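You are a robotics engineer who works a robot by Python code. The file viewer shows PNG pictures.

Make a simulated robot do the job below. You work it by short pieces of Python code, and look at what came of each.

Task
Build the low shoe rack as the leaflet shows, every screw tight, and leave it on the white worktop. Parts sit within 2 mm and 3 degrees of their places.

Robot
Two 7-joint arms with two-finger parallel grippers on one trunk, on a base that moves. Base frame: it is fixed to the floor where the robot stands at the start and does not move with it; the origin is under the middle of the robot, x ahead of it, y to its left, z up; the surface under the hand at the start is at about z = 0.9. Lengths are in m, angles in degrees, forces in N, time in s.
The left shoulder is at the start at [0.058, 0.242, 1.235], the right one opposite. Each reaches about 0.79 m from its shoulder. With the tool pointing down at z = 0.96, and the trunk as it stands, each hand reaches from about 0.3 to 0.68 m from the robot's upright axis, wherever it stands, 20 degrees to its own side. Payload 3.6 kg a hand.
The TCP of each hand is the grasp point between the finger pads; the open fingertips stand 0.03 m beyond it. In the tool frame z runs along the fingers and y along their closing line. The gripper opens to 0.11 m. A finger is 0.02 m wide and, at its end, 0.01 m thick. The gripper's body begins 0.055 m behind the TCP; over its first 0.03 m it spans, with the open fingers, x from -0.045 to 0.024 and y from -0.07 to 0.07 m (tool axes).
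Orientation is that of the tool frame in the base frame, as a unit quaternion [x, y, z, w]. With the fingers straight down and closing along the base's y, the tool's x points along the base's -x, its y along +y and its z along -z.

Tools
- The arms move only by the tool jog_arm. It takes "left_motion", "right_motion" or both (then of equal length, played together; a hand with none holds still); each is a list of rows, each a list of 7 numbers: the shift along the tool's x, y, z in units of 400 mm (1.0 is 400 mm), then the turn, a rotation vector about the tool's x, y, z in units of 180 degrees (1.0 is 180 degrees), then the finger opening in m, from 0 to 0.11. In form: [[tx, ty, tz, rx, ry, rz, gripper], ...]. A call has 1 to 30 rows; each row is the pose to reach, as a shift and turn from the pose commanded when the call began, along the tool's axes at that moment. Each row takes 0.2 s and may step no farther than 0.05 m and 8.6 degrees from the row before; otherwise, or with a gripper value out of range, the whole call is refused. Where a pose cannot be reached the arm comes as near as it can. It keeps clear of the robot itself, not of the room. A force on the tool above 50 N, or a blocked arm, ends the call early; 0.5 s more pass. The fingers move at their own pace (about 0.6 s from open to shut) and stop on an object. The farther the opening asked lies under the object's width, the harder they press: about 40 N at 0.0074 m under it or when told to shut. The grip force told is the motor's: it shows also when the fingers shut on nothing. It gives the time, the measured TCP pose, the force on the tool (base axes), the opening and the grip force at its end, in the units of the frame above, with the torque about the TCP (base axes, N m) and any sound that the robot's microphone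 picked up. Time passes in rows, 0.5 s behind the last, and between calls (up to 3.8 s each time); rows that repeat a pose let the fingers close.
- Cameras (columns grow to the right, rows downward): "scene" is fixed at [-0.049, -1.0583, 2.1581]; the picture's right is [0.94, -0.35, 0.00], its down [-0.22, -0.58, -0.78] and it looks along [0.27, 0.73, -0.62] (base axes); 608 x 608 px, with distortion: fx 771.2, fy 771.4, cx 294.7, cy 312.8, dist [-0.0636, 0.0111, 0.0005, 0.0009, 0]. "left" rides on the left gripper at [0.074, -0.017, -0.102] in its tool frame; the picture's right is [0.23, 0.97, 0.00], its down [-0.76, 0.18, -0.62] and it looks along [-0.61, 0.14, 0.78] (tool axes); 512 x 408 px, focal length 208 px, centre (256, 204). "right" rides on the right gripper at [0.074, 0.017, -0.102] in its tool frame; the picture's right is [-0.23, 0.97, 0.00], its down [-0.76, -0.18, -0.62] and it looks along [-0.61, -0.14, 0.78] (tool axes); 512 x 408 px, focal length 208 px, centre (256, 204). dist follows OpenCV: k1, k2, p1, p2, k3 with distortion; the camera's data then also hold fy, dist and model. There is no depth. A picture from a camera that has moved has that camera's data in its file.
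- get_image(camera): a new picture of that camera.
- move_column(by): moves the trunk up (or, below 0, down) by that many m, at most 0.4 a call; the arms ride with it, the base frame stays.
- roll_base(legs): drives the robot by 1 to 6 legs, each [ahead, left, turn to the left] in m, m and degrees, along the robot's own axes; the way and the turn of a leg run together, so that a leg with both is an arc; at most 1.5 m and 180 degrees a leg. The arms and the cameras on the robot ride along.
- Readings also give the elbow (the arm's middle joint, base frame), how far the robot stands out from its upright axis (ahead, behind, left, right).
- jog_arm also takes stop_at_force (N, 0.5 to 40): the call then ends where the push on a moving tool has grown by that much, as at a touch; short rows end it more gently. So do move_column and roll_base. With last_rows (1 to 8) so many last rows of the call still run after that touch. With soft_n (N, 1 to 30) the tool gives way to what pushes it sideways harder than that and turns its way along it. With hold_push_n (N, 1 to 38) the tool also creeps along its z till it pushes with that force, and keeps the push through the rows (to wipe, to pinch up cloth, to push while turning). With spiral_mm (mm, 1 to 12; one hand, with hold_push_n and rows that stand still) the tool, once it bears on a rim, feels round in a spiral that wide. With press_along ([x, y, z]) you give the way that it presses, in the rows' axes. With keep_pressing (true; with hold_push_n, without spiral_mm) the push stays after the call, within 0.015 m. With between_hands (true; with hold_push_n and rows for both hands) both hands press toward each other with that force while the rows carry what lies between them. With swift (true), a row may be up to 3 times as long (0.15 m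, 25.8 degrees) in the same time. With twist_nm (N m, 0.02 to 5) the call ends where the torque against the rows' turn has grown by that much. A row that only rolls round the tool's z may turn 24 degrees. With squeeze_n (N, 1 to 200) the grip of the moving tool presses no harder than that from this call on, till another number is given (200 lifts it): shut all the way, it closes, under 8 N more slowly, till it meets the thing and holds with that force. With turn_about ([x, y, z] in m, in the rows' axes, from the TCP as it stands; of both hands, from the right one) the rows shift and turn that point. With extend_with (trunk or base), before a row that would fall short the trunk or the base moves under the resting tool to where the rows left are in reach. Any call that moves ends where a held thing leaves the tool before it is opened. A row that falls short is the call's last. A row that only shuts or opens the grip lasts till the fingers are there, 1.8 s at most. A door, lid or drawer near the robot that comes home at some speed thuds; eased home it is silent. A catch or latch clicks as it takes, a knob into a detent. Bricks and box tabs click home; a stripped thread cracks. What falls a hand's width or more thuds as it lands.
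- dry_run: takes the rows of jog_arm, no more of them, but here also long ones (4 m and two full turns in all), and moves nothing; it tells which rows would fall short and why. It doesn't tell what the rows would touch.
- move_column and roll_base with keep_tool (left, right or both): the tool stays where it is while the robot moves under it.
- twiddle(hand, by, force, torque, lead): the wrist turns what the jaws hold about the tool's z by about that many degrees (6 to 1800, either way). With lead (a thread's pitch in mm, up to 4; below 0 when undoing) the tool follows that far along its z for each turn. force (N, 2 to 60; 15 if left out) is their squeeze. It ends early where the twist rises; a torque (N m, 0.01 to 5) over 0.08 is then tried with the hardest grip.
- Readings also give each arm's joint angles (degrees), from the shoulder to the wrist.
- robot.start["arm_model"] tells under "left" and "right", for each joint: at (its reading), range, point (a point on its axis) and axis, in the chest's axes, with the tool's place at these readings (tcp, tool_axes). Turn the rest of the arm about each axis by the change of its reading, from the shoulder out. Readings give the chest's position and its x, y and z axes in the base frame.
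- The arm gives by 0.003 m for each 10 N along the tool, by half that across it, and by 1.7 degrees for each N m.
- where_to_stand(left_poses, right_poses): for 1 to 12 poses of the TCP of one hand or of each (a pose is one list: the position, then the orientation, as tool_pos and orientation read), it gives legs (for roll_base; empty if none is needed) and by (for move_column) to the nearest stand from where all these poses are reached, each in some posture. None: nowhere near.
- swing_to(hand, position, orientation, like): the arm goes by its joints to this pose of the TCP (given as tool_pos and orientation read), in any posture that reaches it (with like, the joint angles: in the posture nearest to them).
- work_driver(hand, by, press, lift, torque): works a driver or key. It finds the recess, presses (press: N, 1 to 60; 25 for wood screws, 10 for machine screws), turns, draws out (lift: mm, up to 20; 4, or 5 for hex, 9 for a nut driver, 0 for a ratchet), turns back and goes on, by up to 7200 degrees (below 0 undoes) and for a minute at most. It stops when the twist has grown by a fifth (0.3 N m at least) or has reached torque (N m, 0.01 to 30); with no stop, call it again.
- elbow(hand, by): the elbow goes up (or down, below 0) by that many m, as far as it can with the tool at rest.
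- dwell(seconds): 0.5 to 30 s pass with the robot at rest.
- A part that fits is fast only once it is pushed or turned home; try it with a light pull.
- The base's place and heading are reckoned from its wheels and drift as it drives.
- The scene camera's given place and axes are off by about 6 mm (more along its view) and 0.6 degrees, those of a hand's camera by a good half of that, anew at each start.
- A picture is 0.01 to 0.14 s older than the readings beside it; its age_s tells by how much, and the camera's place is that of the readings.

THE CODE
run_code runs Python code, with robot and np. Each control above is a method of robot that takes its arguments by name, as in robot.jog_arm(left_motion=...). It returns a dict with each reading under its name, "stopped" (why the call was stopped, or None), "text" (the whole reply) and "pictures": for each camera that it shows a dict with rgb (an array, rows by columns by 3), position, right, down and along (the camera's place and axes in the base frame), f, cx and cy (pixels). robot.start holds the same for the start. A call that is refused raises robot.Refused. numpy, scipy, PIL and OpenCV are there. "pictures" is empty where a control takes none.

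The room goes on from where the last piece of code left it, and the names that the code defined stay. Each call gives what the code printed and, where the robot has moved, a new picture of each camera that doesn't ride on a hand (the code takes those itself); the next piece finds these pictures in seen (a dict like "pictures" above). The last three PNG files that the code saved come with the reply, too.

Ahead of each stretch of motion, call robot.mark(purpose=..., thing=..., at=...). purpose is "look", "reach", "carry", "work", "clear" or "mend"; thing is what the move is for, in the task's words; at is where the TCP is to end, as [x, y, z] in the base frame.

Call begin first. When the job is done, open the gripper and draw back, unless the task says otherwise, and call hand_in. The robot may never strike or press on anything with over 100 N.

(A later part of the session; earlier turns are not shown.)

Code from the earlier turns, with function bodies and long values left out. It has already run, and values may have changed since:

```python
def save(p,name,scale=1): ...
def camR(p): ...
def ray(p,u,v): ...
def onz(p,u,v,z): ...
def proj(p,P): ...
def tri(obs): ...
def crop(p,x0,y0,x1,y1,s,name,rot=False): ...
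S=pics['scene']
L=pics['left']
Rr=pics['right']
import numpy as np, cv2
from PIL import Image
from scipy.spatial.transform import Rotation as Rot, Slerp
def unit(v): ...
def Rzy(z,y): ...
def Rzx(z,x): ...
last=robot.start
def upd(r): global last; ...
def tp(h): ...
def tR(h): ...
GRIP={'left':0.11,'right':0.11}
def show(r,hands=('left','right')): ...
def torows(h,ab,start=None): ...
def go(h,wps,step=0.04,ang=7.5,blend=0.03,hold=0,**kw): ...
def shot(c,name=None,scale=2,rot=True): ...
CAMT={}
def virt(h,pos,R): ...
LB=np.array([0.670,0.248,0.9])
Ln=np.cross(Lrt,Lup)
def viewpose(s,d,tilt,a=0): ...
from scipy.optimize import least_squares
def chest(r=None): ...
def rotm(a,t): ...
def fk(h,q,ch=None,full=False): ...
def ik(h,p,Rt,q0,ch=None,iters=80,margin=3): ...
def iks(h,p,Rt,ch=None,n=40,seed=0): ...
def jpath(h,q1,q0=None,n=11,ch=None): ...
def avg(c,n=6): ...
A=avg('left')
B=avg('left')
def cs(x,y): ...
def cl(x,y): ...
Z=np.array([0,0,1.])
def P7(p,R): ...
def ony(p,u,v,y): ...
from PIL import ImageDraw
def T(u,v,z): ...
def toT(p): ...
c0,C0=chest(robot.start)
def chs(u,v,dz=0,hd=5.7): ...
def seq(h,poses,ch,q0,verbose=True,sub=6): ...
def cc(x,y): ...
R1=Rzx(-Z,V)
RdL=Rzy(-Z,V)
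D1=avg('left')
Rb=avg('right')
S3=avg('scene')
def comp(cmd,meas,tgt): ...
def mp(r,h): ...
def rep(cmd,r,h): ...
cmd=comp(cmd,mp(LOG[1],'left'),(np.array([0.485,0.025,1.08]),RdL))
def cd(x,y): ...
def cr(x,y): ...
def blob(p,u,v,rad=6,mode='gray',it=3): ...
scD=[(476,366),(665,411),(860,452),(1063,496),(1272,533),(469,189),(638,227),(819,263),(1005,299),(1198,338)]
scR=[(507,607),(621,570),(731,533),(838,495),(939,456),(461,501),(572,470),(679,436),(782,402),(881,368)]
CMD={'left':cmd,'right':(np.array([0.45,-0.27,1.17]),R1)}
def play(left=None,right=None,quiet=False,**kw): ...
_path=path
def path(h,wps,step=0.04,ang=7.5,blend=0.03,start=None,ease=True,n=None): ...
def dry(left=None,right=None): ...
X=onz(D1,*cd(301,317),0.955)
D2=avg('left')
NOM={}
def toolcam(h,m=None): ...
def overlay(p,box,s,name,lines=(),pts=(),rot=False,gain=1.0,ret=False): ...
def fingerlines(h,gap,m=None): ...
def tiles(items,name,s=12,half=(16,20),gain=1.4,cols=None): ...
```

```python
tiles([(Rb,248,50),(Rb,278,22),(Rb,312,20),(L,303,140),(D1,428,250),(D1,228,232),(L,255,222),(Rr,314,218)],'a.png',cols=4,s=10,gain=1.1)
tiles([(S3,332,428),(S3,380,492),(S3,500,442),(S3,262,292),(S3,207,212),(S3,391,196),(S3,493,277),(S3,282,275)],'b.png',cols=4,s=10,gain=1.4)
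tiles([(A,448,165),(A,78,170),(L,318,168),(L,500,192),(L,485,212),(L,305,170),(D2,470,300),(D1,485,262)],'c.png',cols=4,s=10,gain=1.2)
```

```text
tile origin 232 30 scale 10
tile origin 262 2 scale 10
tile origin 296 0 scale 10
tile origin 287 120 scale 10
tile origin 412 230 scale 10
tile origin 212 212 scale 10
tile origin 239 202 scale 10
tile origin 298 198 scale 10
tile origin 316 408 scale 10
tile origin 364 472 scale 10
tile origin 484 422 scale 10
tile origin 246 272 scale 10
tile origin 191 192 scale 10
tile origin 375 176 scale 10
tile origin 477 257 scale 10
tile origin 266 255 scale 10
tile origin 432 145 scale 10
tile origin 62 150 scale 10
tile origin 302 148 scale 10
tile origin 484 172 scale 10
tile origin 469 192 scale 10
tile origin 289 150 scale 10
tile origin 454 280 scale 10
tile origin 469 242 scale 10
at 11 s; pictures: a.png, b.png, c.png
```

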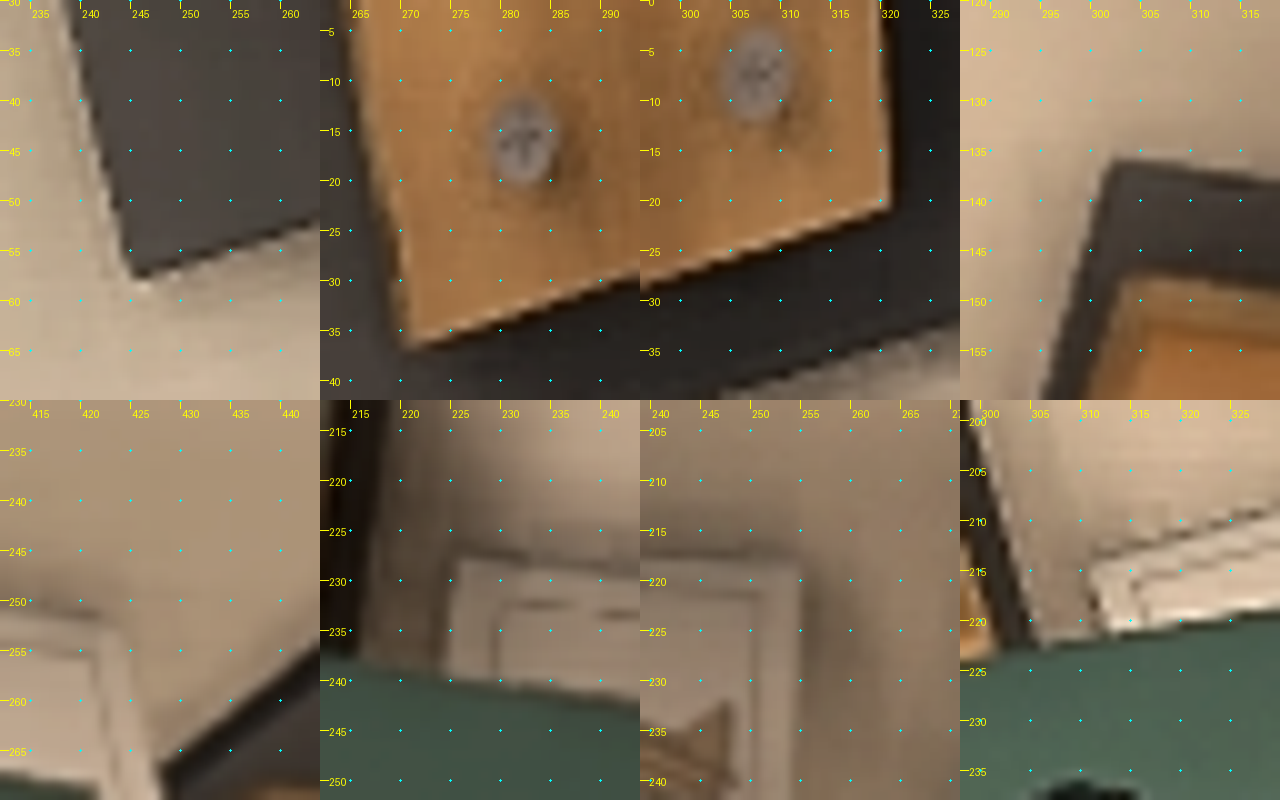

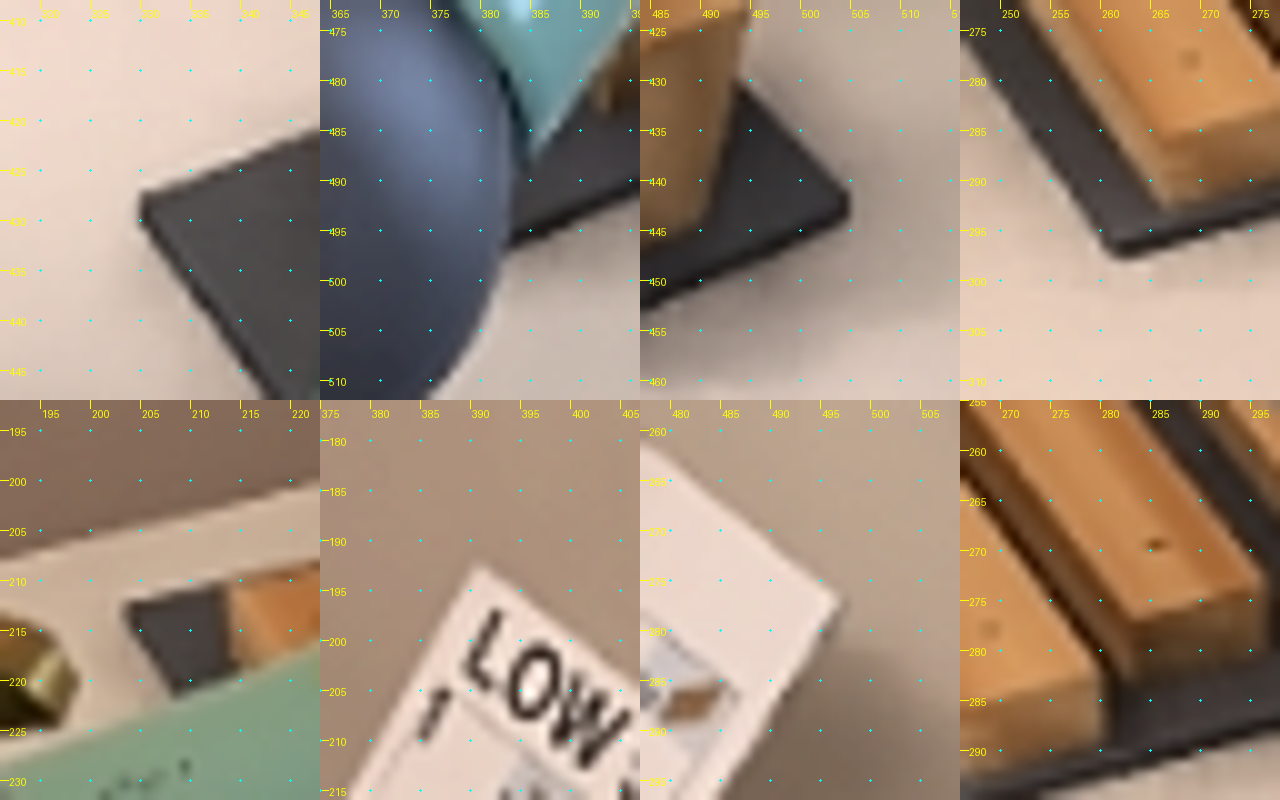

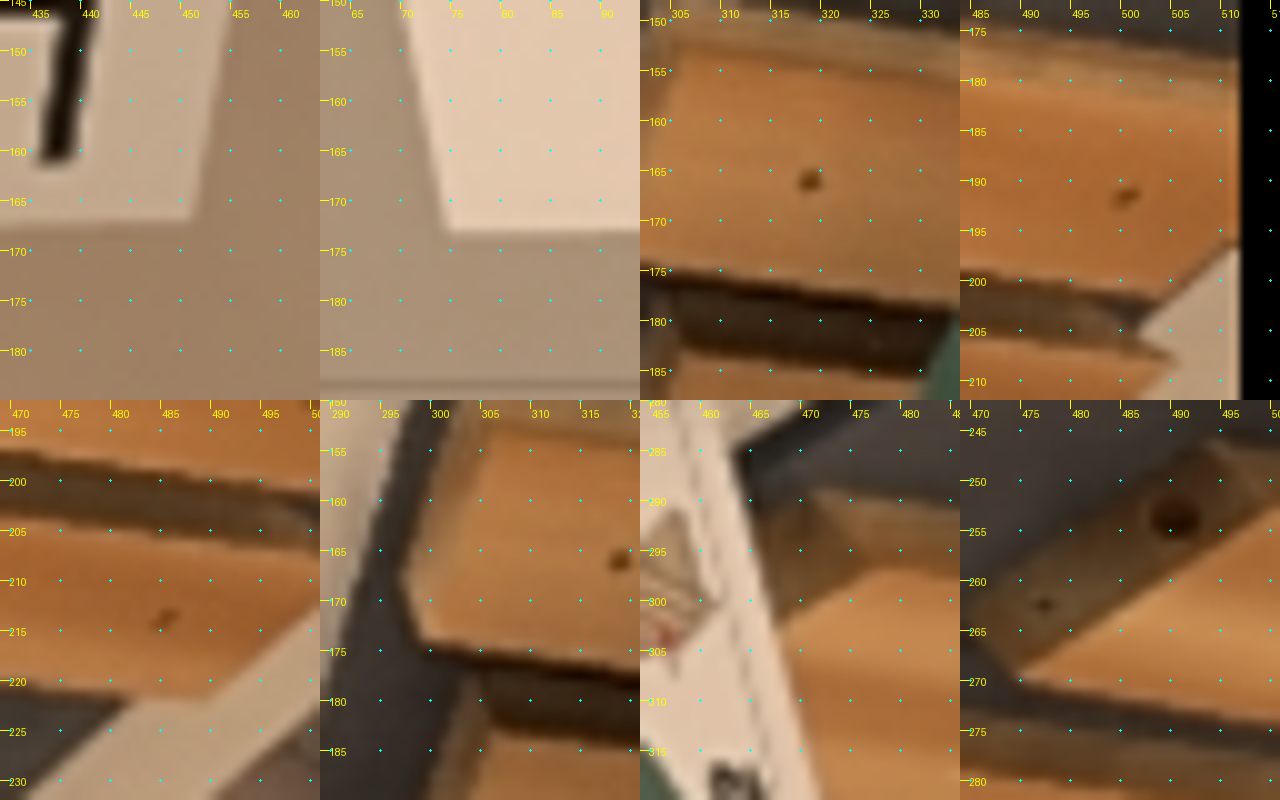

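```python
S['cam']='scene'
PIC=dict(L=L,A=A,B=B,D1=D1,D2=D2,Rr=Rr,Rb=Rb,S=S)
for k in PIC: PIC[k]['st']=0
OBS=[]  # (pic, point, u, v, sigma)
def ob(pic,pt,uv,s=0.4): OBS.append((pic,pt,float(uv[0]),float(uv[1]),s))
cd=lambda x,y:(250-x/6,160-y/6); cr=lambda x,y:(320-x/7,240-y/7); c2=lambda x,y:(340-x/4,240-y/4)
names=['f1','f2','f3','f4','f5','b1','b2','b3','b4','b5']
sc2=[(459,436),(590,461),(730,488),(876,517),(1026,543),None,(592,341),(718,364),(851,387),(988,412)]
scS=[(277,683),(319,740),(365,798),(411,857),(458,917),(349,654),(393,710),(440,768),(485,827),(533,887)]
for n,a,b,c,d in zip(names,scD,scR,sc2,scS):
    ob('D1',n,cd(*a));ob('Rr',n,cr(*b),0.5);ob('S',n,cc(*d),0.6)
    if c: ob('D2',n,c2(*c))
ob('Rb','f5',(282.3,16.0));ob('Rb','b5',(307.7,7.4))
for n,a,b,c,d in [('dw1',(301,317),(388,636),(332,397),None),('dw2',(308,146),(347,526),(354,283),None),('kBL',(220,84),(277,522),(313,250),None),('kBR',(1217,276),(888,330),(1016,375),(593,912)),('kFR',(1375,677),(1005,503),(1098,646),(443,972)),('kFL',(191,412),(352,735),(256,468),(177,632)),('mFL',(62,680),(352,978),(172,666),None)]:
    ob('D1',n,cd(*a),0.5);ob('Rr',n,cr(*b),0.6);ob('D2',n,c2(*c),0.5)
    if d: ob('S',n,cc(*d),0.7)
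ob('S','mFL',(330,427.8),0.6)
ob('D2','mFR',c2(1114,901),0.6);ob('Rr','mFR',cr(1100,683),0.6);ob('Rb','mFR',(244.8,58),0.5);ob('S','mFR',(380.2,496.3),0.7)
ob('Rb','kFR',(270.8,36.8));ob('Rb','kBR',(321,20.7))
ob('L','lmFR',(302,135.9),0.6);ob('S','lmFR',(261.5,297.3),0.7)
ob('D1','lfBL',(421.3,255.3));ob('L','lfBL',(251,221.5))
ob('D1','lfBR',(229.9,231.8));ob('Rr','lfBR',(315.1,216.2))
ob('A','lfTL',(451.2,167.1));ob('S','lfTL',(390.7,192.3),0.6)
ob('A','lfTR',(74.5,173.2));ob('S','lfTR',(497.3,277),0.6)
ob('L','h1R',(318.9,166.1));ob('S','h1R',(269,277.9),0.5)
ob('L','h2R',cl(969,480));ob('S','h2R',(285.6,269.4),0.5)
ob('L','h2L',(485.5,213.8));ob('S','h2L',cs(285,224),0.5)
# leaflet features A<->B
sift=cv2.SIFT_create()
def matches(p,q,mask_rows=(230,230),up=2,ratio=0.7):
    out=[]
    g=[cv2.resize(cv2.cvtColor(np.asarray(x['rgb']),cv2.COLOR_RGB2GRAY),None,fx=up,fy=up,interpolation=cv2.INTER_CUBIC) for x in (p,q)]
    k=[sift.detectAndCompute(x,None) for x in g]
    for m,n in cv2.BFMatcher().knnMatch(k[0][1],k[1][1],k=2):
        if m.distance<ratio*n.distance:
            a=(np.array(k[0][0][m.queryIdx].pt)+0.25)/up;b=(np.array(k[1][0][m.trainIdx].pt)+0.25)/up
            if np.linalg.norm(a-b)>4 and a[1]<mask_rows[0] and b[1]<mask_rows[1]:
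                X,res=tri([(p,*a),(q,*b)])
                if np.abs(res).max()<2.5 and (X-p['position'])@p['along']>0.1: out.append((a,b,X))
    return out
ms=matches(A,B); ms=[m for m in ms if abs((m[2]-LB)@Ln)<0.03]; print(len(ms))
for i,m in enumerate(ms[::max(1,len(ms)//20)]): ob('A','ab%d'%i,m[0],0.3);ob('B','ab%d'%i,m[1],0.3)
FO=[('left',0.1099,-1,1,177.0,145.2),('left',0.1099,-1,-1,177.1,170.8),('left',0.1099,1,1,335.3,177.3),('left',0.1099,1,-1,323.8,198.1),
('left',0.05,-1,1,222.7,154.3),('left',0.05,1,1,296.2,169.3),('left',0.05,1,-1,287.6,190.9),('left',0.0301,-1,1,237.9,157.4),('left',0.0301,1,1,282.3,166.9),('left',0.0301,1,-1,275.0,188.8),
('right',0.1102,-1,1,173.5,172.9),('right',0.1102,-1,-1,185.3,194.3),('right',0.1102,1,1,328.9,139.2),('right',0.1102,1,-1,328.9,165.3),('right',0.0897,-1,1,186.1,170.8),('right',0.0897,-1,-1,196.8,192.0),('right',0.0897,1,1,313.3,142.6)]
SO={'left':[(110.9,247.7),(191.6,258.3),(356.9,280.0),(414.6,287.4)],'right':[(96.7,275.4),(152.5,266.9),(310.55,242.8),(386.8,231.2)]}
DEL={c:np.zeros(6) for c in ('left','right','scene')}; STA={0:np.zeros(3)}; PTS={}; PN={}
def applyd(p,d,st=None,pn=None):
    M=camR(p); q=dict(p); pos=np.array(p['position'])+M@d[:3]; M=M@Rot.from_rotvec(d[3:]).as_matrix()
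    if pn is not None: pos=pos+pn[:3]; M=Rot.from_rotvec(pn[3:]).as_matrix()@M
    if st is not None:
        Rz=rotm([0,0,1],st[2]); pos=Rz@pos+[st[0],st[1],0]; M=Rz@M
    q.update(position=pos,right=M[:,0],down=M[:,1],along=M[:,2],_M=M); return q
def fproj(q,P):
    x=(P-q['position'])@q['_M']; x,y=x[:,0]/x[:,2],x[:,1]/x[:,2]
    if 'dist' in q:
        k1,k2,p1,p2,k3=q['dist']; r2=x*x+y*y; s=1+k1*r2+k2*r2**2
        x,y=x*s+2*p1*x*y+p2*(r2+2*x*x), y*s+p1*(r2+2*y*y)+2*p2*x*y
    return np.stack([q['f']*x+q['cx'],q.get('fy',q['f'])*y+q['cy']],1)
GEO=np.array([0.01,0.03,0.0,0.0,0.02,0.045,0.024,-0.06,0.0])
def BA(pn_t=0.0004,pn_r=0.05,extra=None):
    global GEO
    cnt={}
    for o in OBS: cnt[o[1]]=cnt.get(o[1],0)+1
    obs=[o for o in OBS if cnt[o[1]]>1]
    pn=sorted({o[1] for o in obs}); pk=[k for k in PIC if PIC[k]['cam']!='scene' and any(o[0]==k for o in obs)]; sk=sorted({PIC[k]['st'] for k in pk}-{0})
    for n in pn:
        if n not in PTS: PTS[n]=tri([(PIC[o[0]],o[2],o[3]) for o in obs if o[1]==n])[0]
    x0=np.r_[DEL['left'],DEL['right'],DEL['scene'],GEO,np.ravel([STA.get(s,np.zeros(3)) for s in sk]),np.ravel([PN.get(k,np.zeros(6)) for k in pk]),np.ravel([PTS[n] for n in pn])]
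    by={k:[o for o in obs if o[0]==k] for k in PIC}; by={k:(np.array([pn.index(o[1]) for o in v]),np.array([o[2:4] for o in v]),np.array([o[4] for o in v])) for k,v in by.items() if v}
    def un(x):
        i=27; st={s:x[i+3*j:i+3*j+3] for j,s in enumerate(sk)}; st[0]=np.zeros(3); i+=3*len(sk)
        pp={k:x[i+6*j:i+6*j+6] for j,k in enumerate(pk)}; i+=6*len(pk)
        return dict(left=x[:6],right=x[6:12],scene=x[12:18]),x[18:27],st,pp,x[i:].reshape(-1,3)
    def f(x,det=False):
        D,g,st,pp,P=un(x); R=[];dd={}
        for k,(ii,uv,s) in by.items():
            p=PIC[k]; q=applyd(p,D[p['cam']],None if p['cam']=='scene' else st[p['st']],pp.get(k)); e=fproj(q,P[ii])-uv; dd[k]=e; R.append((e/s[:,None]).ravel())
        for h in ('left','right'):
            q=applyd(toolcam(h),D[h]); F=np.array([o[1:] for o in FO if o[0]==h])
            e=fproj(q,np.c_[F[:,2]*g[0]+g[8],F[:,1]*(F[:,0]/2+g[2]),np.full(len(F),g[1])])-F[:,3:]; dd['F'+h]=e; R.append(e.ravel()/0.35)
            e=fproj(q,np.array([[g[6],y+g[3],g[7]] for y in (-g[5],-g[4],g[4],g[5])]))-SO[h]; dd['B'+h]=e; R.append(e.ravel()/0.35)
            R+= [D[h][:3]/0.003,D[h][3:]/np.radians(0.35)]
        R+=[D['scene'][:3]/0.006,D['scene'][3:]/np.radians(0.6),(g-[0.01,0.03,0,0,0.02,0.045,0.024,-0.06,0])/[0.0007,0.0004,0.0005,0.0005,1,1,0.003,0.02,0.0002]]
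        for s in sk: R.append(st[s]/[0.02,0.02,0.03])
        for k in pk: R+=[pp[k][:3]/pn_t,pp[k][3:]/np.radians(pn_r)]
        if extra: R.append(np.array(extra({n:P[i] for i,n in enumerate(pn)})))
        return dd if det else np.concatenate(R)
    sol=least_squares(f,x0,loss='soft_l1',f_scale=2.0,x_scale=0.001,max_nfev=30)
    D,g,st,pp,P=un(sol.x); DEL.update(D); GEO=g; STA.update(st); PN.update(pp); PTS.update({n:P[i] for i,n in enumerate(pn)})
    sd=np.sqrt(np.diag(np.linalg.pinv(sol.jac.T@sol.jac)))
    for j,c in enumerate(('left','right','scene')): print(c,D[c][:3]*1000,np.degrees(D[c][3:]),'sd',np.round(sd[6*j:6*j+3]*1000,2),np.round(np.degrees(sd[6*j+3:6*j+6]),2))
    print('geo',g*1000); print({k:round(float(np.sqrt((e**2).mean())),2) for k,e in f(sol.x,True).items()})
    for s in sk: print('station',s,st[s][:2]*1000,np.degrees(st[s][2]))
    return sol
def flat(P):
    z=np.array([P[n][2] for n in names]); k=np.array([P[n][2] for n in ('kBL','kBR','kFR','kFL')])
    return np.r_[(z[1:5]-z[1:5].mean())/0.0005,(z[6:]-z[6:].mean())/0.0005,(k-k.mean())/0.0003,(P['mFL'][2]-P['mFR'][2])/0.001,(P['h1R'][2]-P['h2R'][2])/0.0003,(P['h2L'][2]-P['h2R'][2])/0.0003,(P['lfTL'][2]-P['lfTR'][2])/0.0003]
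sol=BA(extra=flat)
for n in PTS:
    if not n.startswith('ab'): print(n,toT(PTS[n]))
for k in PN: print(k,PN[k][:3]*1000,np.degrees(PN[k][3:]))
```

```text
98
left [-2.333  -0.6036 -1.0419] [0.1627 0.3553 0.6067] sd [0.4  0.67 0.86] [0.14 0.14 0.07]
right [ 4.0959  2.9708 -3.533 ] [0.0332 0.0862 0.1102] sd [0.39 0.66 0.87] [0.13 0.12 0.07]
scene [-0.5114  3.5225 -2.3811] [-0.0955 -0.0309  0.1676] sd [5.34 5.51 4.62] [0.19 0.17 0.22]
geo [  9.8226  28.8249   1.2861   0.0029  25.8288  47.0454  22.7892 -65.79     0.0864]
{'L': 3.12, 'A': 0.15, 'B': 0.07, 'D1': 0.19, 'D2': 0.2, 'Rr': 0.46, 'Rb': 0.34, 'S': 1.83, 'Fleft': 0.28, 'Bleft': 0.4, 'Fright': 0.25, 'Bright': 0.08}
b1 [ 0.5027 -0.1086  0.9597]
b2 [ 0.5028 -0.1382  0.9583]
b3 [ 0.5032 -0.168   0.9583]
b4 [ 0.5039 -0.1979  0.9584]
b5 [ 0.5044 -0.2274  0.9585]
dw1 [ 0.4733 -0.0798  0.9628]
dw2 [ 0.5018 -0.0789  0.9657]
f1 [ 0.473  -0.1096  0.9582]
f2 [ 0.473  -0.1389  0.959 ]
f3 [ 0.4737 -0.1687  0.9589]
f4 [ 0.4743 -0.1984  0.9589]
f5 [ 0.4759 -0.2279  0.9589]
h1R [0.5247 0.4925 0.9155]
h2L [0.6956 1.1264 0.8044]
h2R [0.5855 0.511  0.9152]
kBL [ 0.5165 -0.064   0.9527]
kBR [ 0.5203 -0.2418  0.9502]
kFL [ 0.4582 -0.065   0.9478]
kFR [ 0.4611 -0.2426  0.9503]
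lfBL [0.6792 0.3834 0.9148]
lfBR [ 0.5944 -0.0275  1.0116]
lfTL [0.8349 0.4091 1.1623]
lfTR [ 0.8455 -0.0254  1.1627]
lmFR [0.474  0.4455 0.9158]
mFL [ 0.4183 -0.0518  0.9142]
mFR [ 0.4224 -0.2573  0.9139]
L [-0.1682  0.0773  0.2785] [ 0.2036 -0.0057  0.0296]
A [-0.1378 -0.4132  0.3679] [ 0.03    0.0084 -0.0598]
B [ 0.4897  0.9423 -0.3165] [0.0112 0.0026 0.0536]
D1 [-0.3937 -0.6112  0.1814] [-0.0262  0.0106 -0.0383]
D2 [0.1932 0.0062 0.8103] [-0.0081 -0.0149 -0.0034]
Rr [ 0.2776 -0.031  -0.01  ] [-0.0144 -0.025   0.0138]
Rb [-0.1691  0.4497 -0.1463] [0.0429 0.016  0.0022]
at 11 s; pictures: none, as the robot has not moved
```

```python
PTS['h2L']=onz(L,485.5,213.8,0.938);PTS['h2R']=onz(L,*cl(969,480),0.938);PTS['h1R']=onz(L,318.9,166.1,0.938);PTS['lfBR']=onz(D1,229.9,231.8,0.915)
for k in PN: PN[k]=np.zeros(6)
OBS[:]=[o for o in OBS if o[1]!='h2L']
def flat(P):
    z=np.array([P[n][2] for n in names]); k=np.array([P[n][2] for n in ('kBL','kBR','kFR','kFL')])
    return np.r_[(z[1:5]-z[1:5].mean())/0.0005,(z[6:]-z[6:].mean())/0.0005,(k-k.mean())/0.0005,(P['mFL'][2]-P['mFR'][2])/0.001,(P['h1R'][2]-P['h2R'][2])/0.0005,(P['lfTL'][2]-P['lfTR'][2])/0.0005,(P['lfBL'][2]-P['lfBR'][2])/0.0005,(P['dw1'][2]-P['dw2'][2])/0.0005,(P['lmFR'][2]-P['mFL'][2]+0.003)/0.002]
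sol=BA(extra=flat)
for n in PTS:
    if not n.startswith('ab'): print(n,toT(PTS[n]))
for k in PN: print(k,PN[k][:3]*1000,np.degrees(PN[k][3:]))
def cal(p,key=None):
    return applyd(p,DEL[p['cam']],STA.get(p.get('st',0)) if p['cam']!='scene' else None,PN.get(key))
def camtool(p):
    h=p['cam']; R=Rot.from_matrix(camR(p)@NOM[h][1].T); return np.array(p['position'])-R.apply(NOM[h][0]),R
print(camtool(D2)[0],CMD['left'][0],tp('left'))
print(onz(cal(L),485.5,213.8,0.938),onz(cal(S),*cs(285,224),0.938))
```

```text
left [-1.5405 -1.2038  1.242 ] [0.2948 0.0771 0.4946] sd [0.36 0.45 0.6 ] [0.13 0.13 0.06]
right [ 4.0361  2.1152 -1.2171] [0.0674 0.0989 0.1576] sd [0.37 0.45 0.6 ] [0.12 0.12 0.07]
scene [ 2.0781  0.818  -6.5   ] [-0.3124 -0.1929 -0.2781] sd [4.99 4.8  4.01] [0.15 0.16 0.17]
geo [  9.7297  30.0048   0.8946   0.2139  25.2733  46.0643  23.0815 -64.2438   0.0829]
{'L': 0.08, 'A': 0.07, 'B': 0.07, 'D1': 0.16, 'D2': 0.17, 'Rr': 0.28, 'Rb': 0.28, 'S': 0.31, 'Fleft': 0.21, 'Bleft': 0.09, 'Fright': 0.24, 'Bright': 0.03}
b1 [ 0.5041 -0.109   0.9549]
b2 [ 0.5038 -0.1386  0.9544]
b3 [ 0.5043 -0.1687  0.9544]
b4 [ 0.505  -0.1988  0.9545]
b5 [ 0.5054 -0.2286  0.9547]
dw1 [ 0.4739 -0.0797  0.9598]
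dw2 [ 0.5037 -0.0789  0.9599]
f1 [ 0.474  -0.1099  0.9536]
f2 [ 0.4738 -0.1393  0.955 ]
f3 [ 0.4746 -0.1693  0.955 ]
f4 [ 0.4752 -0.1993  0.955 ]
f5 [ 0.4767 -0.2291  0.9551]
h1R [0.5149 0.481  0.9336]
h2L [0.5758 0.8529 0.938 ]
h2R [0.5724 0.498  0.9336]
kBL [ 0.5183 -0.0639  0.9464]
kBR [ 0.5214 -0.2431  0.9464]
kFL [ 0.4585 -0.065   0.9463]
kFR [ 0.4618 -0.2439  0.9465]
lfBL [0.6786 0.3806 0.9117]
lfBR [ 0.6948 -0.0211  0.9117]
lfTL [0.8251 0.3957 1.1648]
lfTR [ 0.842  -0.0218  1.1647]
lmFR [0.476  0.4455 0.9063]
mFL [ 0.4188 -0.0517  0.9096]
mFR [ 0.4227 -0.2588  0.9098]
L [ 0.0109 -0.0157 -0.0273] [-0.0015  0.0027 -0.0023]
A [-0.2753 -0.4791  0.0823] [-0.0386  0.0114 -0.0266]
B [ 0.2359  0.4993 -0.0891] [ 0.0125 -0.0022  0.0399]
D1 [-0.4052 -0.0792 -0.3425] [ 0.0127  0.0259 -0.0191]
D2 [0.0982 0.0344 0.2741] [ 0.007  -0.0044 -0.0075]
Rr [ 0.1092 -0.0394  0.1571] [-0.0126 -0.0192  0.0003]
Rb [ 0.1827  0.112  -0.0781] [ 0.0112 -0.0162 -0.0002]
[ 0.4821 -0.0321  1.0452] [ 0.4835 -0.0329  1.045 ] [ 0.4822 -0.0315  1.0435]
[0.4894 0.9048 0.938 ] [0.4893 0.9027 0.938 ]
at 11 s; pictures: none, as the robot has not moved
```

```python
def act(h):
    p=robot.get_image(camera=h)['pictures'][h]; p['cam']=h; return camtool(p)
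def off(h):
    a=act(h); return a[0]-CMD[h][0], a[1]*CMD[h][1].inv()
dw=PTS['dw1'].copy()
o=off('left')[0]; print(o)
go('left',[(np.array([dw[0],dw[1],0.997])-o*[1,1,0],RdL,0.022)],step=0.016)
print(off('left')[0]*1000, (act('left')[0]-dw)*1000)
D3=avg('left'); D3['st']=0
overlay(D3,(200,110,320,220),9,'a.png',fingerlines('left',0.022,(applyd(toolcam('left'),DEL['left'])['position'],applyd(toolcam('left'),DEL['left'])['_M'])),proj(cal(D3),[PTS[n] for n in ('dw1','dw2','f1','f2','b1','kFL')]),gain=1.3)
```

```text
[-0.0014  0.0008  0.0002]
t 12.6 stopped: None
  left [ 0.4808 -0.0354  0.9956] [-0.05   0.999  0.002 -0.002] F [0.9, -0.2, -0.7] M [-0.01, -0.01, -0.01] gap 0.0222 0.0 q [92.9, 3.6, -94.9, 76.6, 119.9, -101.8, 110.6]
  | left joints allow a turn about the tool's z of: [300.0, -90.0]
left cmd [ 0.4808 -0.0331  0.997 ] meas-cmd [-0.0438 -2.3059 -1.4   ] [0.2174 0.2402 0.0305]
[ 1.3949 -0.5641 -1.2921] [ 2.7752 -1.3717 35.9049]
at 13 s; pictures: scene, a.png
```

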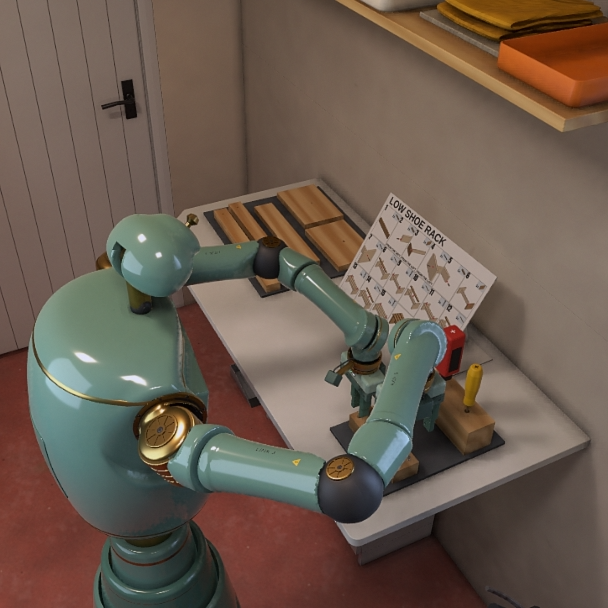

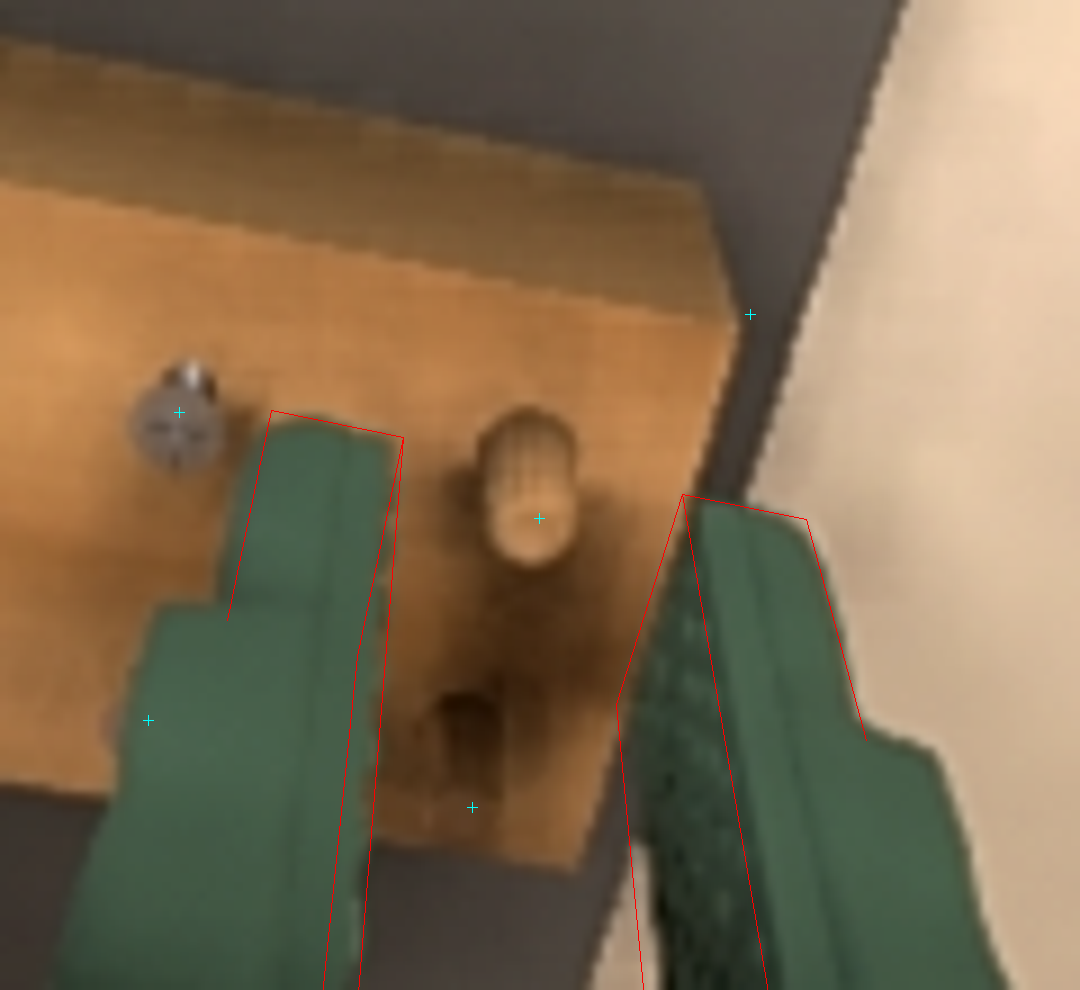

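```python
def tcam(h): return applyd(toolcam(h),DEL[h])
def intool(h,u,v,z):
    return onz(tcam(h),u,v,z)
d=intool('left',200+531/9,110+526/9,0.0365); print('dowel top in tool',d*1000)
print('fk',fk('left',last['left_joint angles'],(np.array([0.039,0,1.237]),C0))[0],CMD['left'][0])
tgt=CMD['left'][0]+RdL.apply([d[0],d[1],0.0365-0.0208]); print(tgt)
a=path('left',[(tgt,RdL,0.022)],step=0.006)
a+=[(tgt,RdL,0.0)]
play(left=a)
D4=avg('left'); overlay(D4,(200,110,320,220),9,'a.png',gain=1.3)
```

```text
dowel top in tool [ 1.3637  1.0977 36.5   ]
fk [ 0.4804 -0.0336  0.9954] [ 0.4808 -0.0331  0.997 ]
[ 0.4794 -0.0321  0.9813]
t 14.2 stopped: None
  left [ 0.4781 -0.0322  0.9818] [-0.051  0.999  0.     0.   ] F [0.2, -0.4, 1.6] M [0.0, -0.06, -0.03] gap 0.0061 40.1 q [91.3, 3.9, -95.5, 77.1, 117.4, -100.2, 110.3]
  | left joints allow a turn about the tool's z of: [300.0, -100.0]
left cmd [ 0.4794 -0.0321  0.9813] meas-cmd [-1.2778 -0.0628  0.5   ] [0.     0.     0.1449]
at 14 s; pictures: scene, a.png
```

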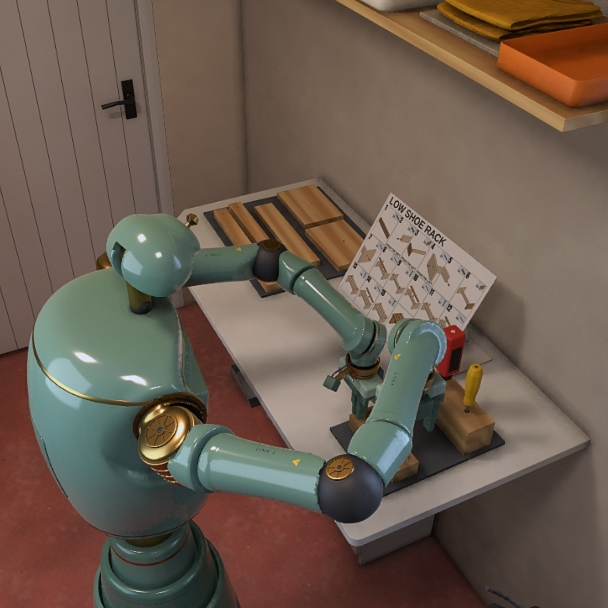

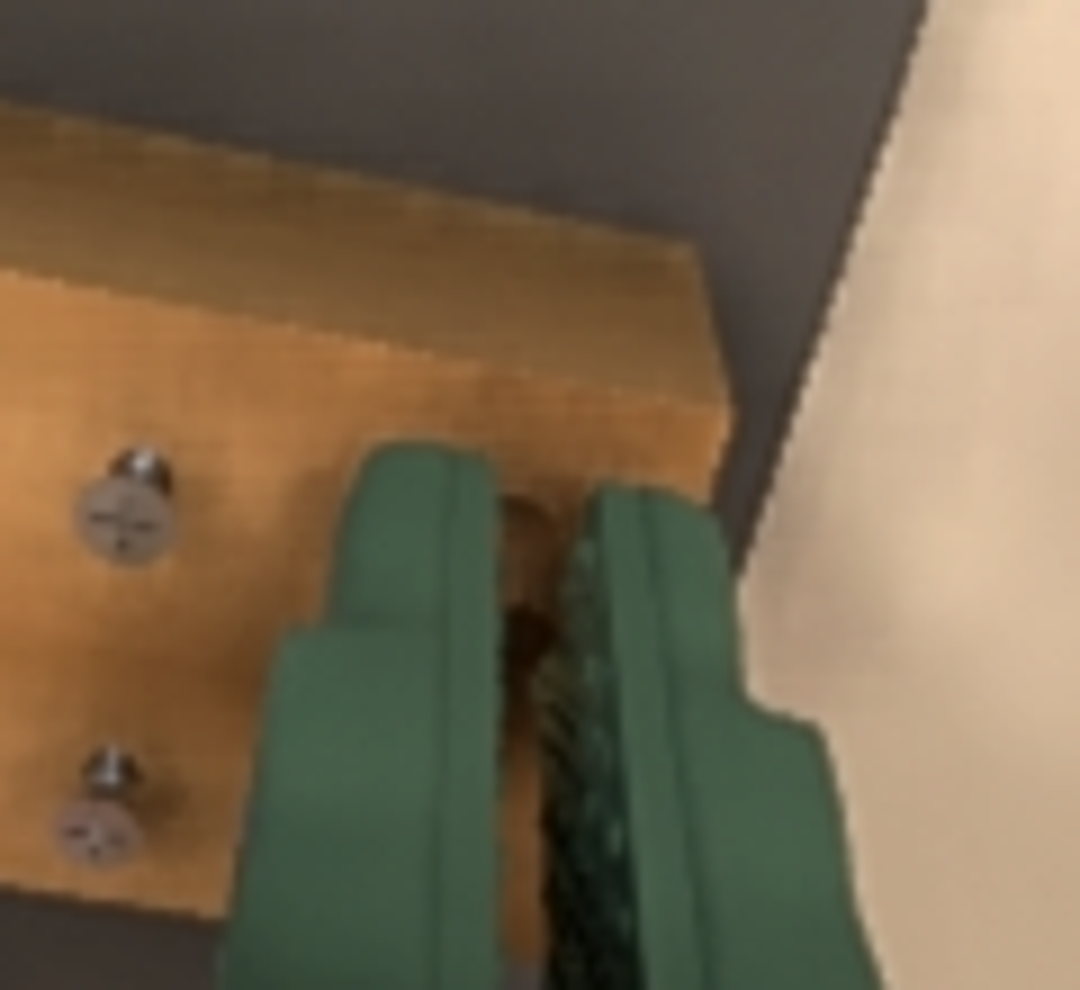

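```python
p0=CMD['left'][0]
robot.mark(purpose='carry',thing='dowel',at=[0.38,0.22,1.25])
a=path('left',[(p0+[0,0,0.028],RdL)],step=0.008,ease=False)
a+=path('left',[(p0+[0,0,0.09],RdL),(np.array([0.38,0.22,1.25]),Rzy(-Z,[0,1,0]))],start=(a[-1][0],RdL),step=0.035)
play(left=a)
E1=avg('left'); E1['st']=0
save(E1,'a.png',2); tiles([(E1,260,165)],'b.png',s=16,half=(25,28))
TH=np.radians(6.8); U=np.array([np.cos(TH),np.sin(TH),0]); V=np.array([-np.sin(TH),np.cos(TH),0])
for n in PTS:
    if not n.startswith('ab'): print(n,toT(PTS[n]))
print('front edge',[toT(onz(cal(p,k),u,v,0.906)) for p,k,u,v in [(L,'L',300,9.5),(L,'L',512,48),(Rr,'Rr',318,0),(Rb,'Rb',157,0),(Rb,'Rb',197,105)]])
cS=cal(S)
for n,pts in dict(sideA=[(525,137),(738,86),(918,268),(690,328)],sideB=[(693,355),(915,296)],holeA=[(730,197)]).items(): print(n,[toT(onz(cS,*cs(*q),0.928)) for q in pts])
print('left edge',[toT(onz(cS,*cs(*q),0.906)) for q in [(0,228),(180,187),(520,100),(740,55)]])
cL=cal(L,'L')
for n,z,pts in [('rail',0.928,[(258,308),(347,222),(1032,290),(995,392)]),('slat2',0.934,[(35,408),(112,340),(1058,446),(1028,533),(132,379),(969,480)]),('side',0.928,[(316,160),(1160,253)]),('edge',0.906,[(400,45),(0,385)])]:
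    print(n,toT(np.array([onz(cL,*cl(*q),z) for q in pts])))
```

```text
t 18.1 stopped: None
  left [0.3771 0.2199 1.2489] [0.    1.    0.    0.003] F [0.6, 0.3, 0.1] M [0.02, -0.01, -0.01] gap 0.0061 39.6 q [148.8, 47.4, -114.9, 113.3, 163.7, -112.5, 95.7]
  | left joints allow a turn about the tool's z of: [270.0, -70.0]
left cmd [0.38 0.22 1.25] meas-cmd [-2.9 -0.1 -1.1] [ 0.     -0.3438  0.    ]
tile origin 235 137 scale 16
b1 [ 0.5019 -0.1186  0.9549]
b2 [ 0.501  -0.1482  0.9544]
b3 [ 0.501  -0.1783  0.9544]
b4 [ 0.5011 -0.2085  0.9545]
b5 [ 0.501  -0.2383  0.9547]
dw1 [ 0.4723 -0.0888  0.9598]
dw2 [ 0.5021 -0.0885  0.9599]
f1 [ 0.4718 -0.1189  0.9536]
f2 [ 0.4711 -0.1484  0.955 ]
f3 [ 0.4713 -0.1784  0.955 ]
f4 [ 0.4713 -0.2084  0.955 ]
f5 [ 0.4722 -0.2382  0.9551]
h1R [0.524  0.471  0.9336]
h2L [0.5921 0.8417 0.938 ]
h2R [0.5819 0.4869 0.9336]
kBL [ 0.517  -0.0738  0.9464]
kBR [ 0.5166 -0.2531  0.9464]
kFL [ 0.4571 -0.0738  0.9463]
kFR [ 0.457  -0.2527  0.9465]
lfBL [0.6858 0.3675 0.9117]
lfBR [ 0.6942 -0.0345  0.9117]
lfTL [0.8326 0.3798 1.1648]
lfTR [ 0.8415 -0.038   1.1647]
lmFR [0.4845 0.4363 0.9063]
mFL [ 0.4178 -0.0598  0.9096]
mFR [ 0.4177 -0.2669  0.9098]
front edge [array([0.33  , 0.3958, 0.906 ]), array([0.3371, 0.6906, 0.906 ]), array([0.3254, 0.0348, 0.906 ]), array([ 0.3262, -0.1813,  0.906 ]), array([ 0.3236, -0.3081,  0.906 ])]
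sideA [array([0.7475, 0.8776, 0.928 ]), array([0.8734, 0.8748, 0.928 ]), array([0.8675, 0.67  , 0.928 ]), array([0.7384, 0.6719, 0.928 ])]
sideB [array([0.7283, 0.6493, 0.928 ]), array([0.8529, 0.6475, 0.928 ])]
holeA [array([0.8152, 0.7744, 0.928 ])]
left edge [array([0.4786, 0.9518, 0.906 ]), array([0.5785, 0.9476, 0.906 ]), array([0.779 , 0.9491, 0.906 ]), array([0.9093, 0.9392, 0.906 ])]
rail [[0.6459 0.834  0.928 ]
 [0.7045 0.8327 0.928 ]
 [0.6911 0.4917 0.928 ]
 [0.6304 0.4917 0.928 ]]
slat2 [[0.5785 0.8748 0.934 ]
 [0.6165 0.8739 0.934 ]
 [0.601  0.4568 0.934 ]
 [0.5604 0.4583 0.934 ]
 [0.5969 0.8477 0.934 ]
 [0.5816 0.4868 0.934 ]]
side [[0.7481 0.8805 0.928 ]
 [0.721  0.4385 0.928 ]]
edge [[0.885  0.9422 0.906 ]
 [0.6079 0.9484 0.906 ]]
at 18 s; pictures: scene, a.png, b.png
```

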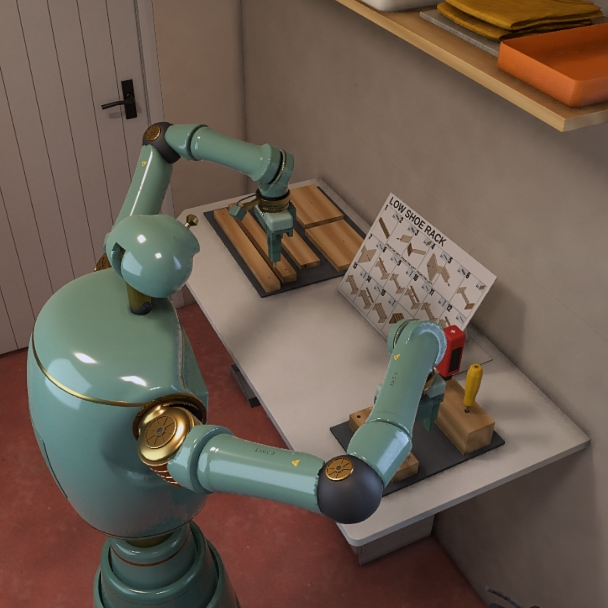

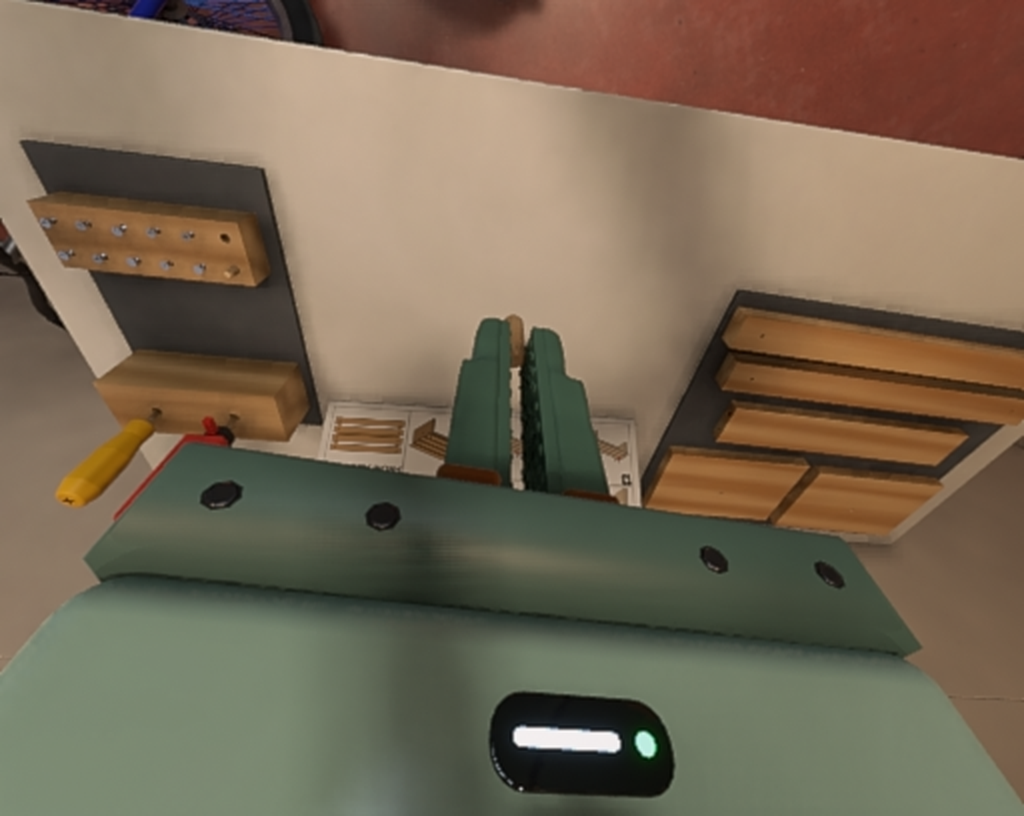

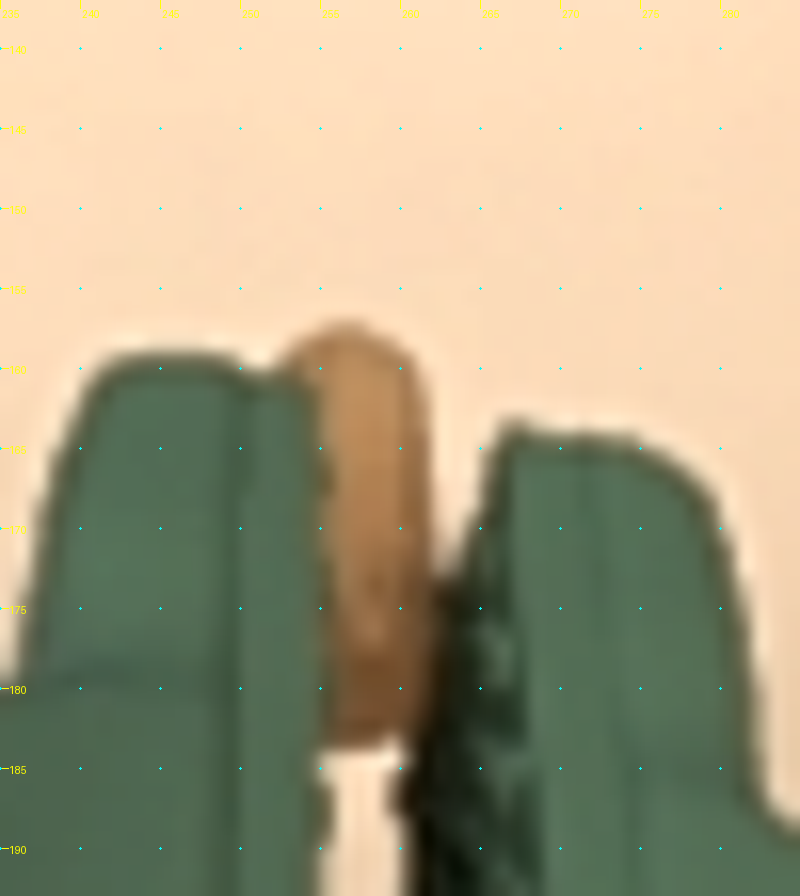

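```python
def cyl(c,p0,p1,r,n=40):
    ax=unit(np.array(p1)-p0); a=unit(np.cross(ax,[0.3,0.5,0.1])); b=np.cross(ax,a); t=np.linspace(0,2*np.pi,n)[:,None]
    return [proj(c,np.array(p)+r*(np.cos(t)*a+np.sin(t)*b)) for p in (p0,p1)]
overlay(E1,(240,145,280,195),20,'a.png',cyl(tcam('left'),[0,0,0.021],[0,0,0.051],0.004),gain=1.2)
def chs(u,v,dz=0,hd=6.8):
    Rz=Rot.from_euler('z',hd,degrees=True).as_matrix()
    return T(u,v,dz)+Rz@c0,Rz@C0
def rz(d): return Rot.from_euler('z',d,degrees=True)
def best(h,p,R,ch,n=25,k=2):
    s=iks(h,p,R,ch,n); out=[]
    for m,q,e in s:
        if all(np.abs(q-o[1]).max()>60 for o in out): out.append((m,q,e))
    return ' || '.join('%d %s el%s'%(m,np.round(q).astype(int),np.round(toT(e),2)) for m,q,e in out[:k]) or 'NONE'
for st in [(0.115,0.78,0.0),(0.115,0.8,0.08)]:
    ch=chs(*st); print(st)
    print(' rail',best('right',T(0.668,0.663,0.942),Rzx(-Z,V),ch))
    print(' hold',best('right',T(0.455,0.72,1.078),Rzx(V,Z),ch))
    print(' P1',best('left',T(0.44,0.74,1.33),Rzy(-Z,V),ch))
    zt=unit(-Z+0.9*U)
    print(' P2',best('left',T(0.805,0.72,0.928)-0.03*zt,Rzy(zt,V),ch))
    for dg in (0,20,32):
        zt=rz(dg).apply(-V)
        for sx in (1,-1):
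            print(' P3',dg,sx,best('left',T(0.70,0.913,0.919)-0.09*zt,Rzx(zt,sx*U),ch))
    for sx in (1,-1): print(' P4',sx,best('left',T(0.455,0.74,1.28)-0.09*rz(20).apply(-V),Rzx(rz(20).apply(-V),sx*U),ch))
```

```text
(0.115, 0.78, 0.0)
 rail 40 [  88   20  -96   72 -123   95  -66] el[0.47 0.46 1.19] || 7 [  49  -16   -2   72   54 -155  163] el[0.4  0.62 1.03]
 hold 17 [  55   60  -76  126  -24   29 -111] el[0.31 0.28 1.12] || 17 [   9   22  -12  126 -102   81  -78] el[0.22 0.43 0.94]
 P1 27 [ 138    5  -84   85  -93  126 -137] el[0.4  1.02 1.45]
 P2 9 [  82  -14  -96   36 -154   64 -130] el[0.46 0.92 1.16] || 8 [  84  -14 -102   36   67  -62   87] el[0.46 0.92 1.17]
 P3 0 1 NONE
 P3 0 -1 NONE
 P3 20 1 54 [ 45  40 -56  56 -37  72 -46] el[0.34 1.2  1.04] || 34 [  32   12   12   56 -118  105  -38] el[0.33 1.09 0.98]
 P3 20 -1 41 [  67   42 -106   56    6   74  112] el[0.39 1.21 1.11] || 33 [ 40  36 -43  56 -51  75 138] el[0.34 1.19 1.03]
 P3 32 1 65 [ 30  43 -43  76 -33  48 -39] el[0.29 1.22 1.02] || 25 [  22    3   21   76 -122   95  -28] el[0.28 1.05 0.94]
 P3 32 -1 54 [ 58  51 -92  76  18  51 108] el[0.34 1.24 1.1 ] || 36 [  68   49 -110   76 -118  -57  -52] el[0.37 1.24 1.12]
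code5:26: RuntimeWarning: divide by zero encountered in scalar divide
  dq=J.T@np.linalg.solve(J@J.T+3e-4*np.eye(6),e); dq=np.degrees(dq); dq*=min(1,15/np.abs(dq).max())
 P4 1 NONE
 P4 -1 NONE
(0.115, 0.8, 0.08)
 rail 36 [  78   20  -94   65 -127   88  -68] el[0.46 0.48 1.22] || 14 [  44   -9   -7   65  130  131 -127] el[0.39 0.61 1.09]
 hold 28 [  26   53  -53  116  -47   46 -112] el[0.26 0.32 1.13] || 28 [   1    7    0  116 -117  105 -103] el[0.18 0.52 1.  ]
 P1 25 [ 128    3  -84   94  -96  115 -124] el[0.44 1.03 1.48] || 3 [ 124    2  -80   94  161 -121  138] el[0.45 1.02 1.47]
 P2 NONE
 P3 0 1 NONE
 P3 0 -1 NONE
 P3 20 1 18 [ 48  21 -58  21 -45  93 -66] el[0.38 1.13 1.1 ] || 18 [  44   11   11   21 -120  106  -64] el[0.38 1.11 1.09]
 P3 20 -1 18 [  44   15   -9   21  145 -100    0] el[0.38 1.12 1.09] || 18 [  57   22 -112   21    6   95  104] el[0.4  1.13 1.12]
 P3 32 1 53 [ 30  30 -42  55 -39  60 -52] el[0.31 1.18 1.07] || 24 [  25    1   24   55 -122   95  -46] el[0.3  1.06 1.03]
 P3 32 -1 53 [ 49  38 -89  55  11  61 104] el[0.35 1.21 1.12] || 38 [  54   37  -99   55 -125  -64  -46] el[0.37 1.21 1.13]
 P4 1 NONE
 P4 -1 NONE
at 18 s; pictures: a.png
```

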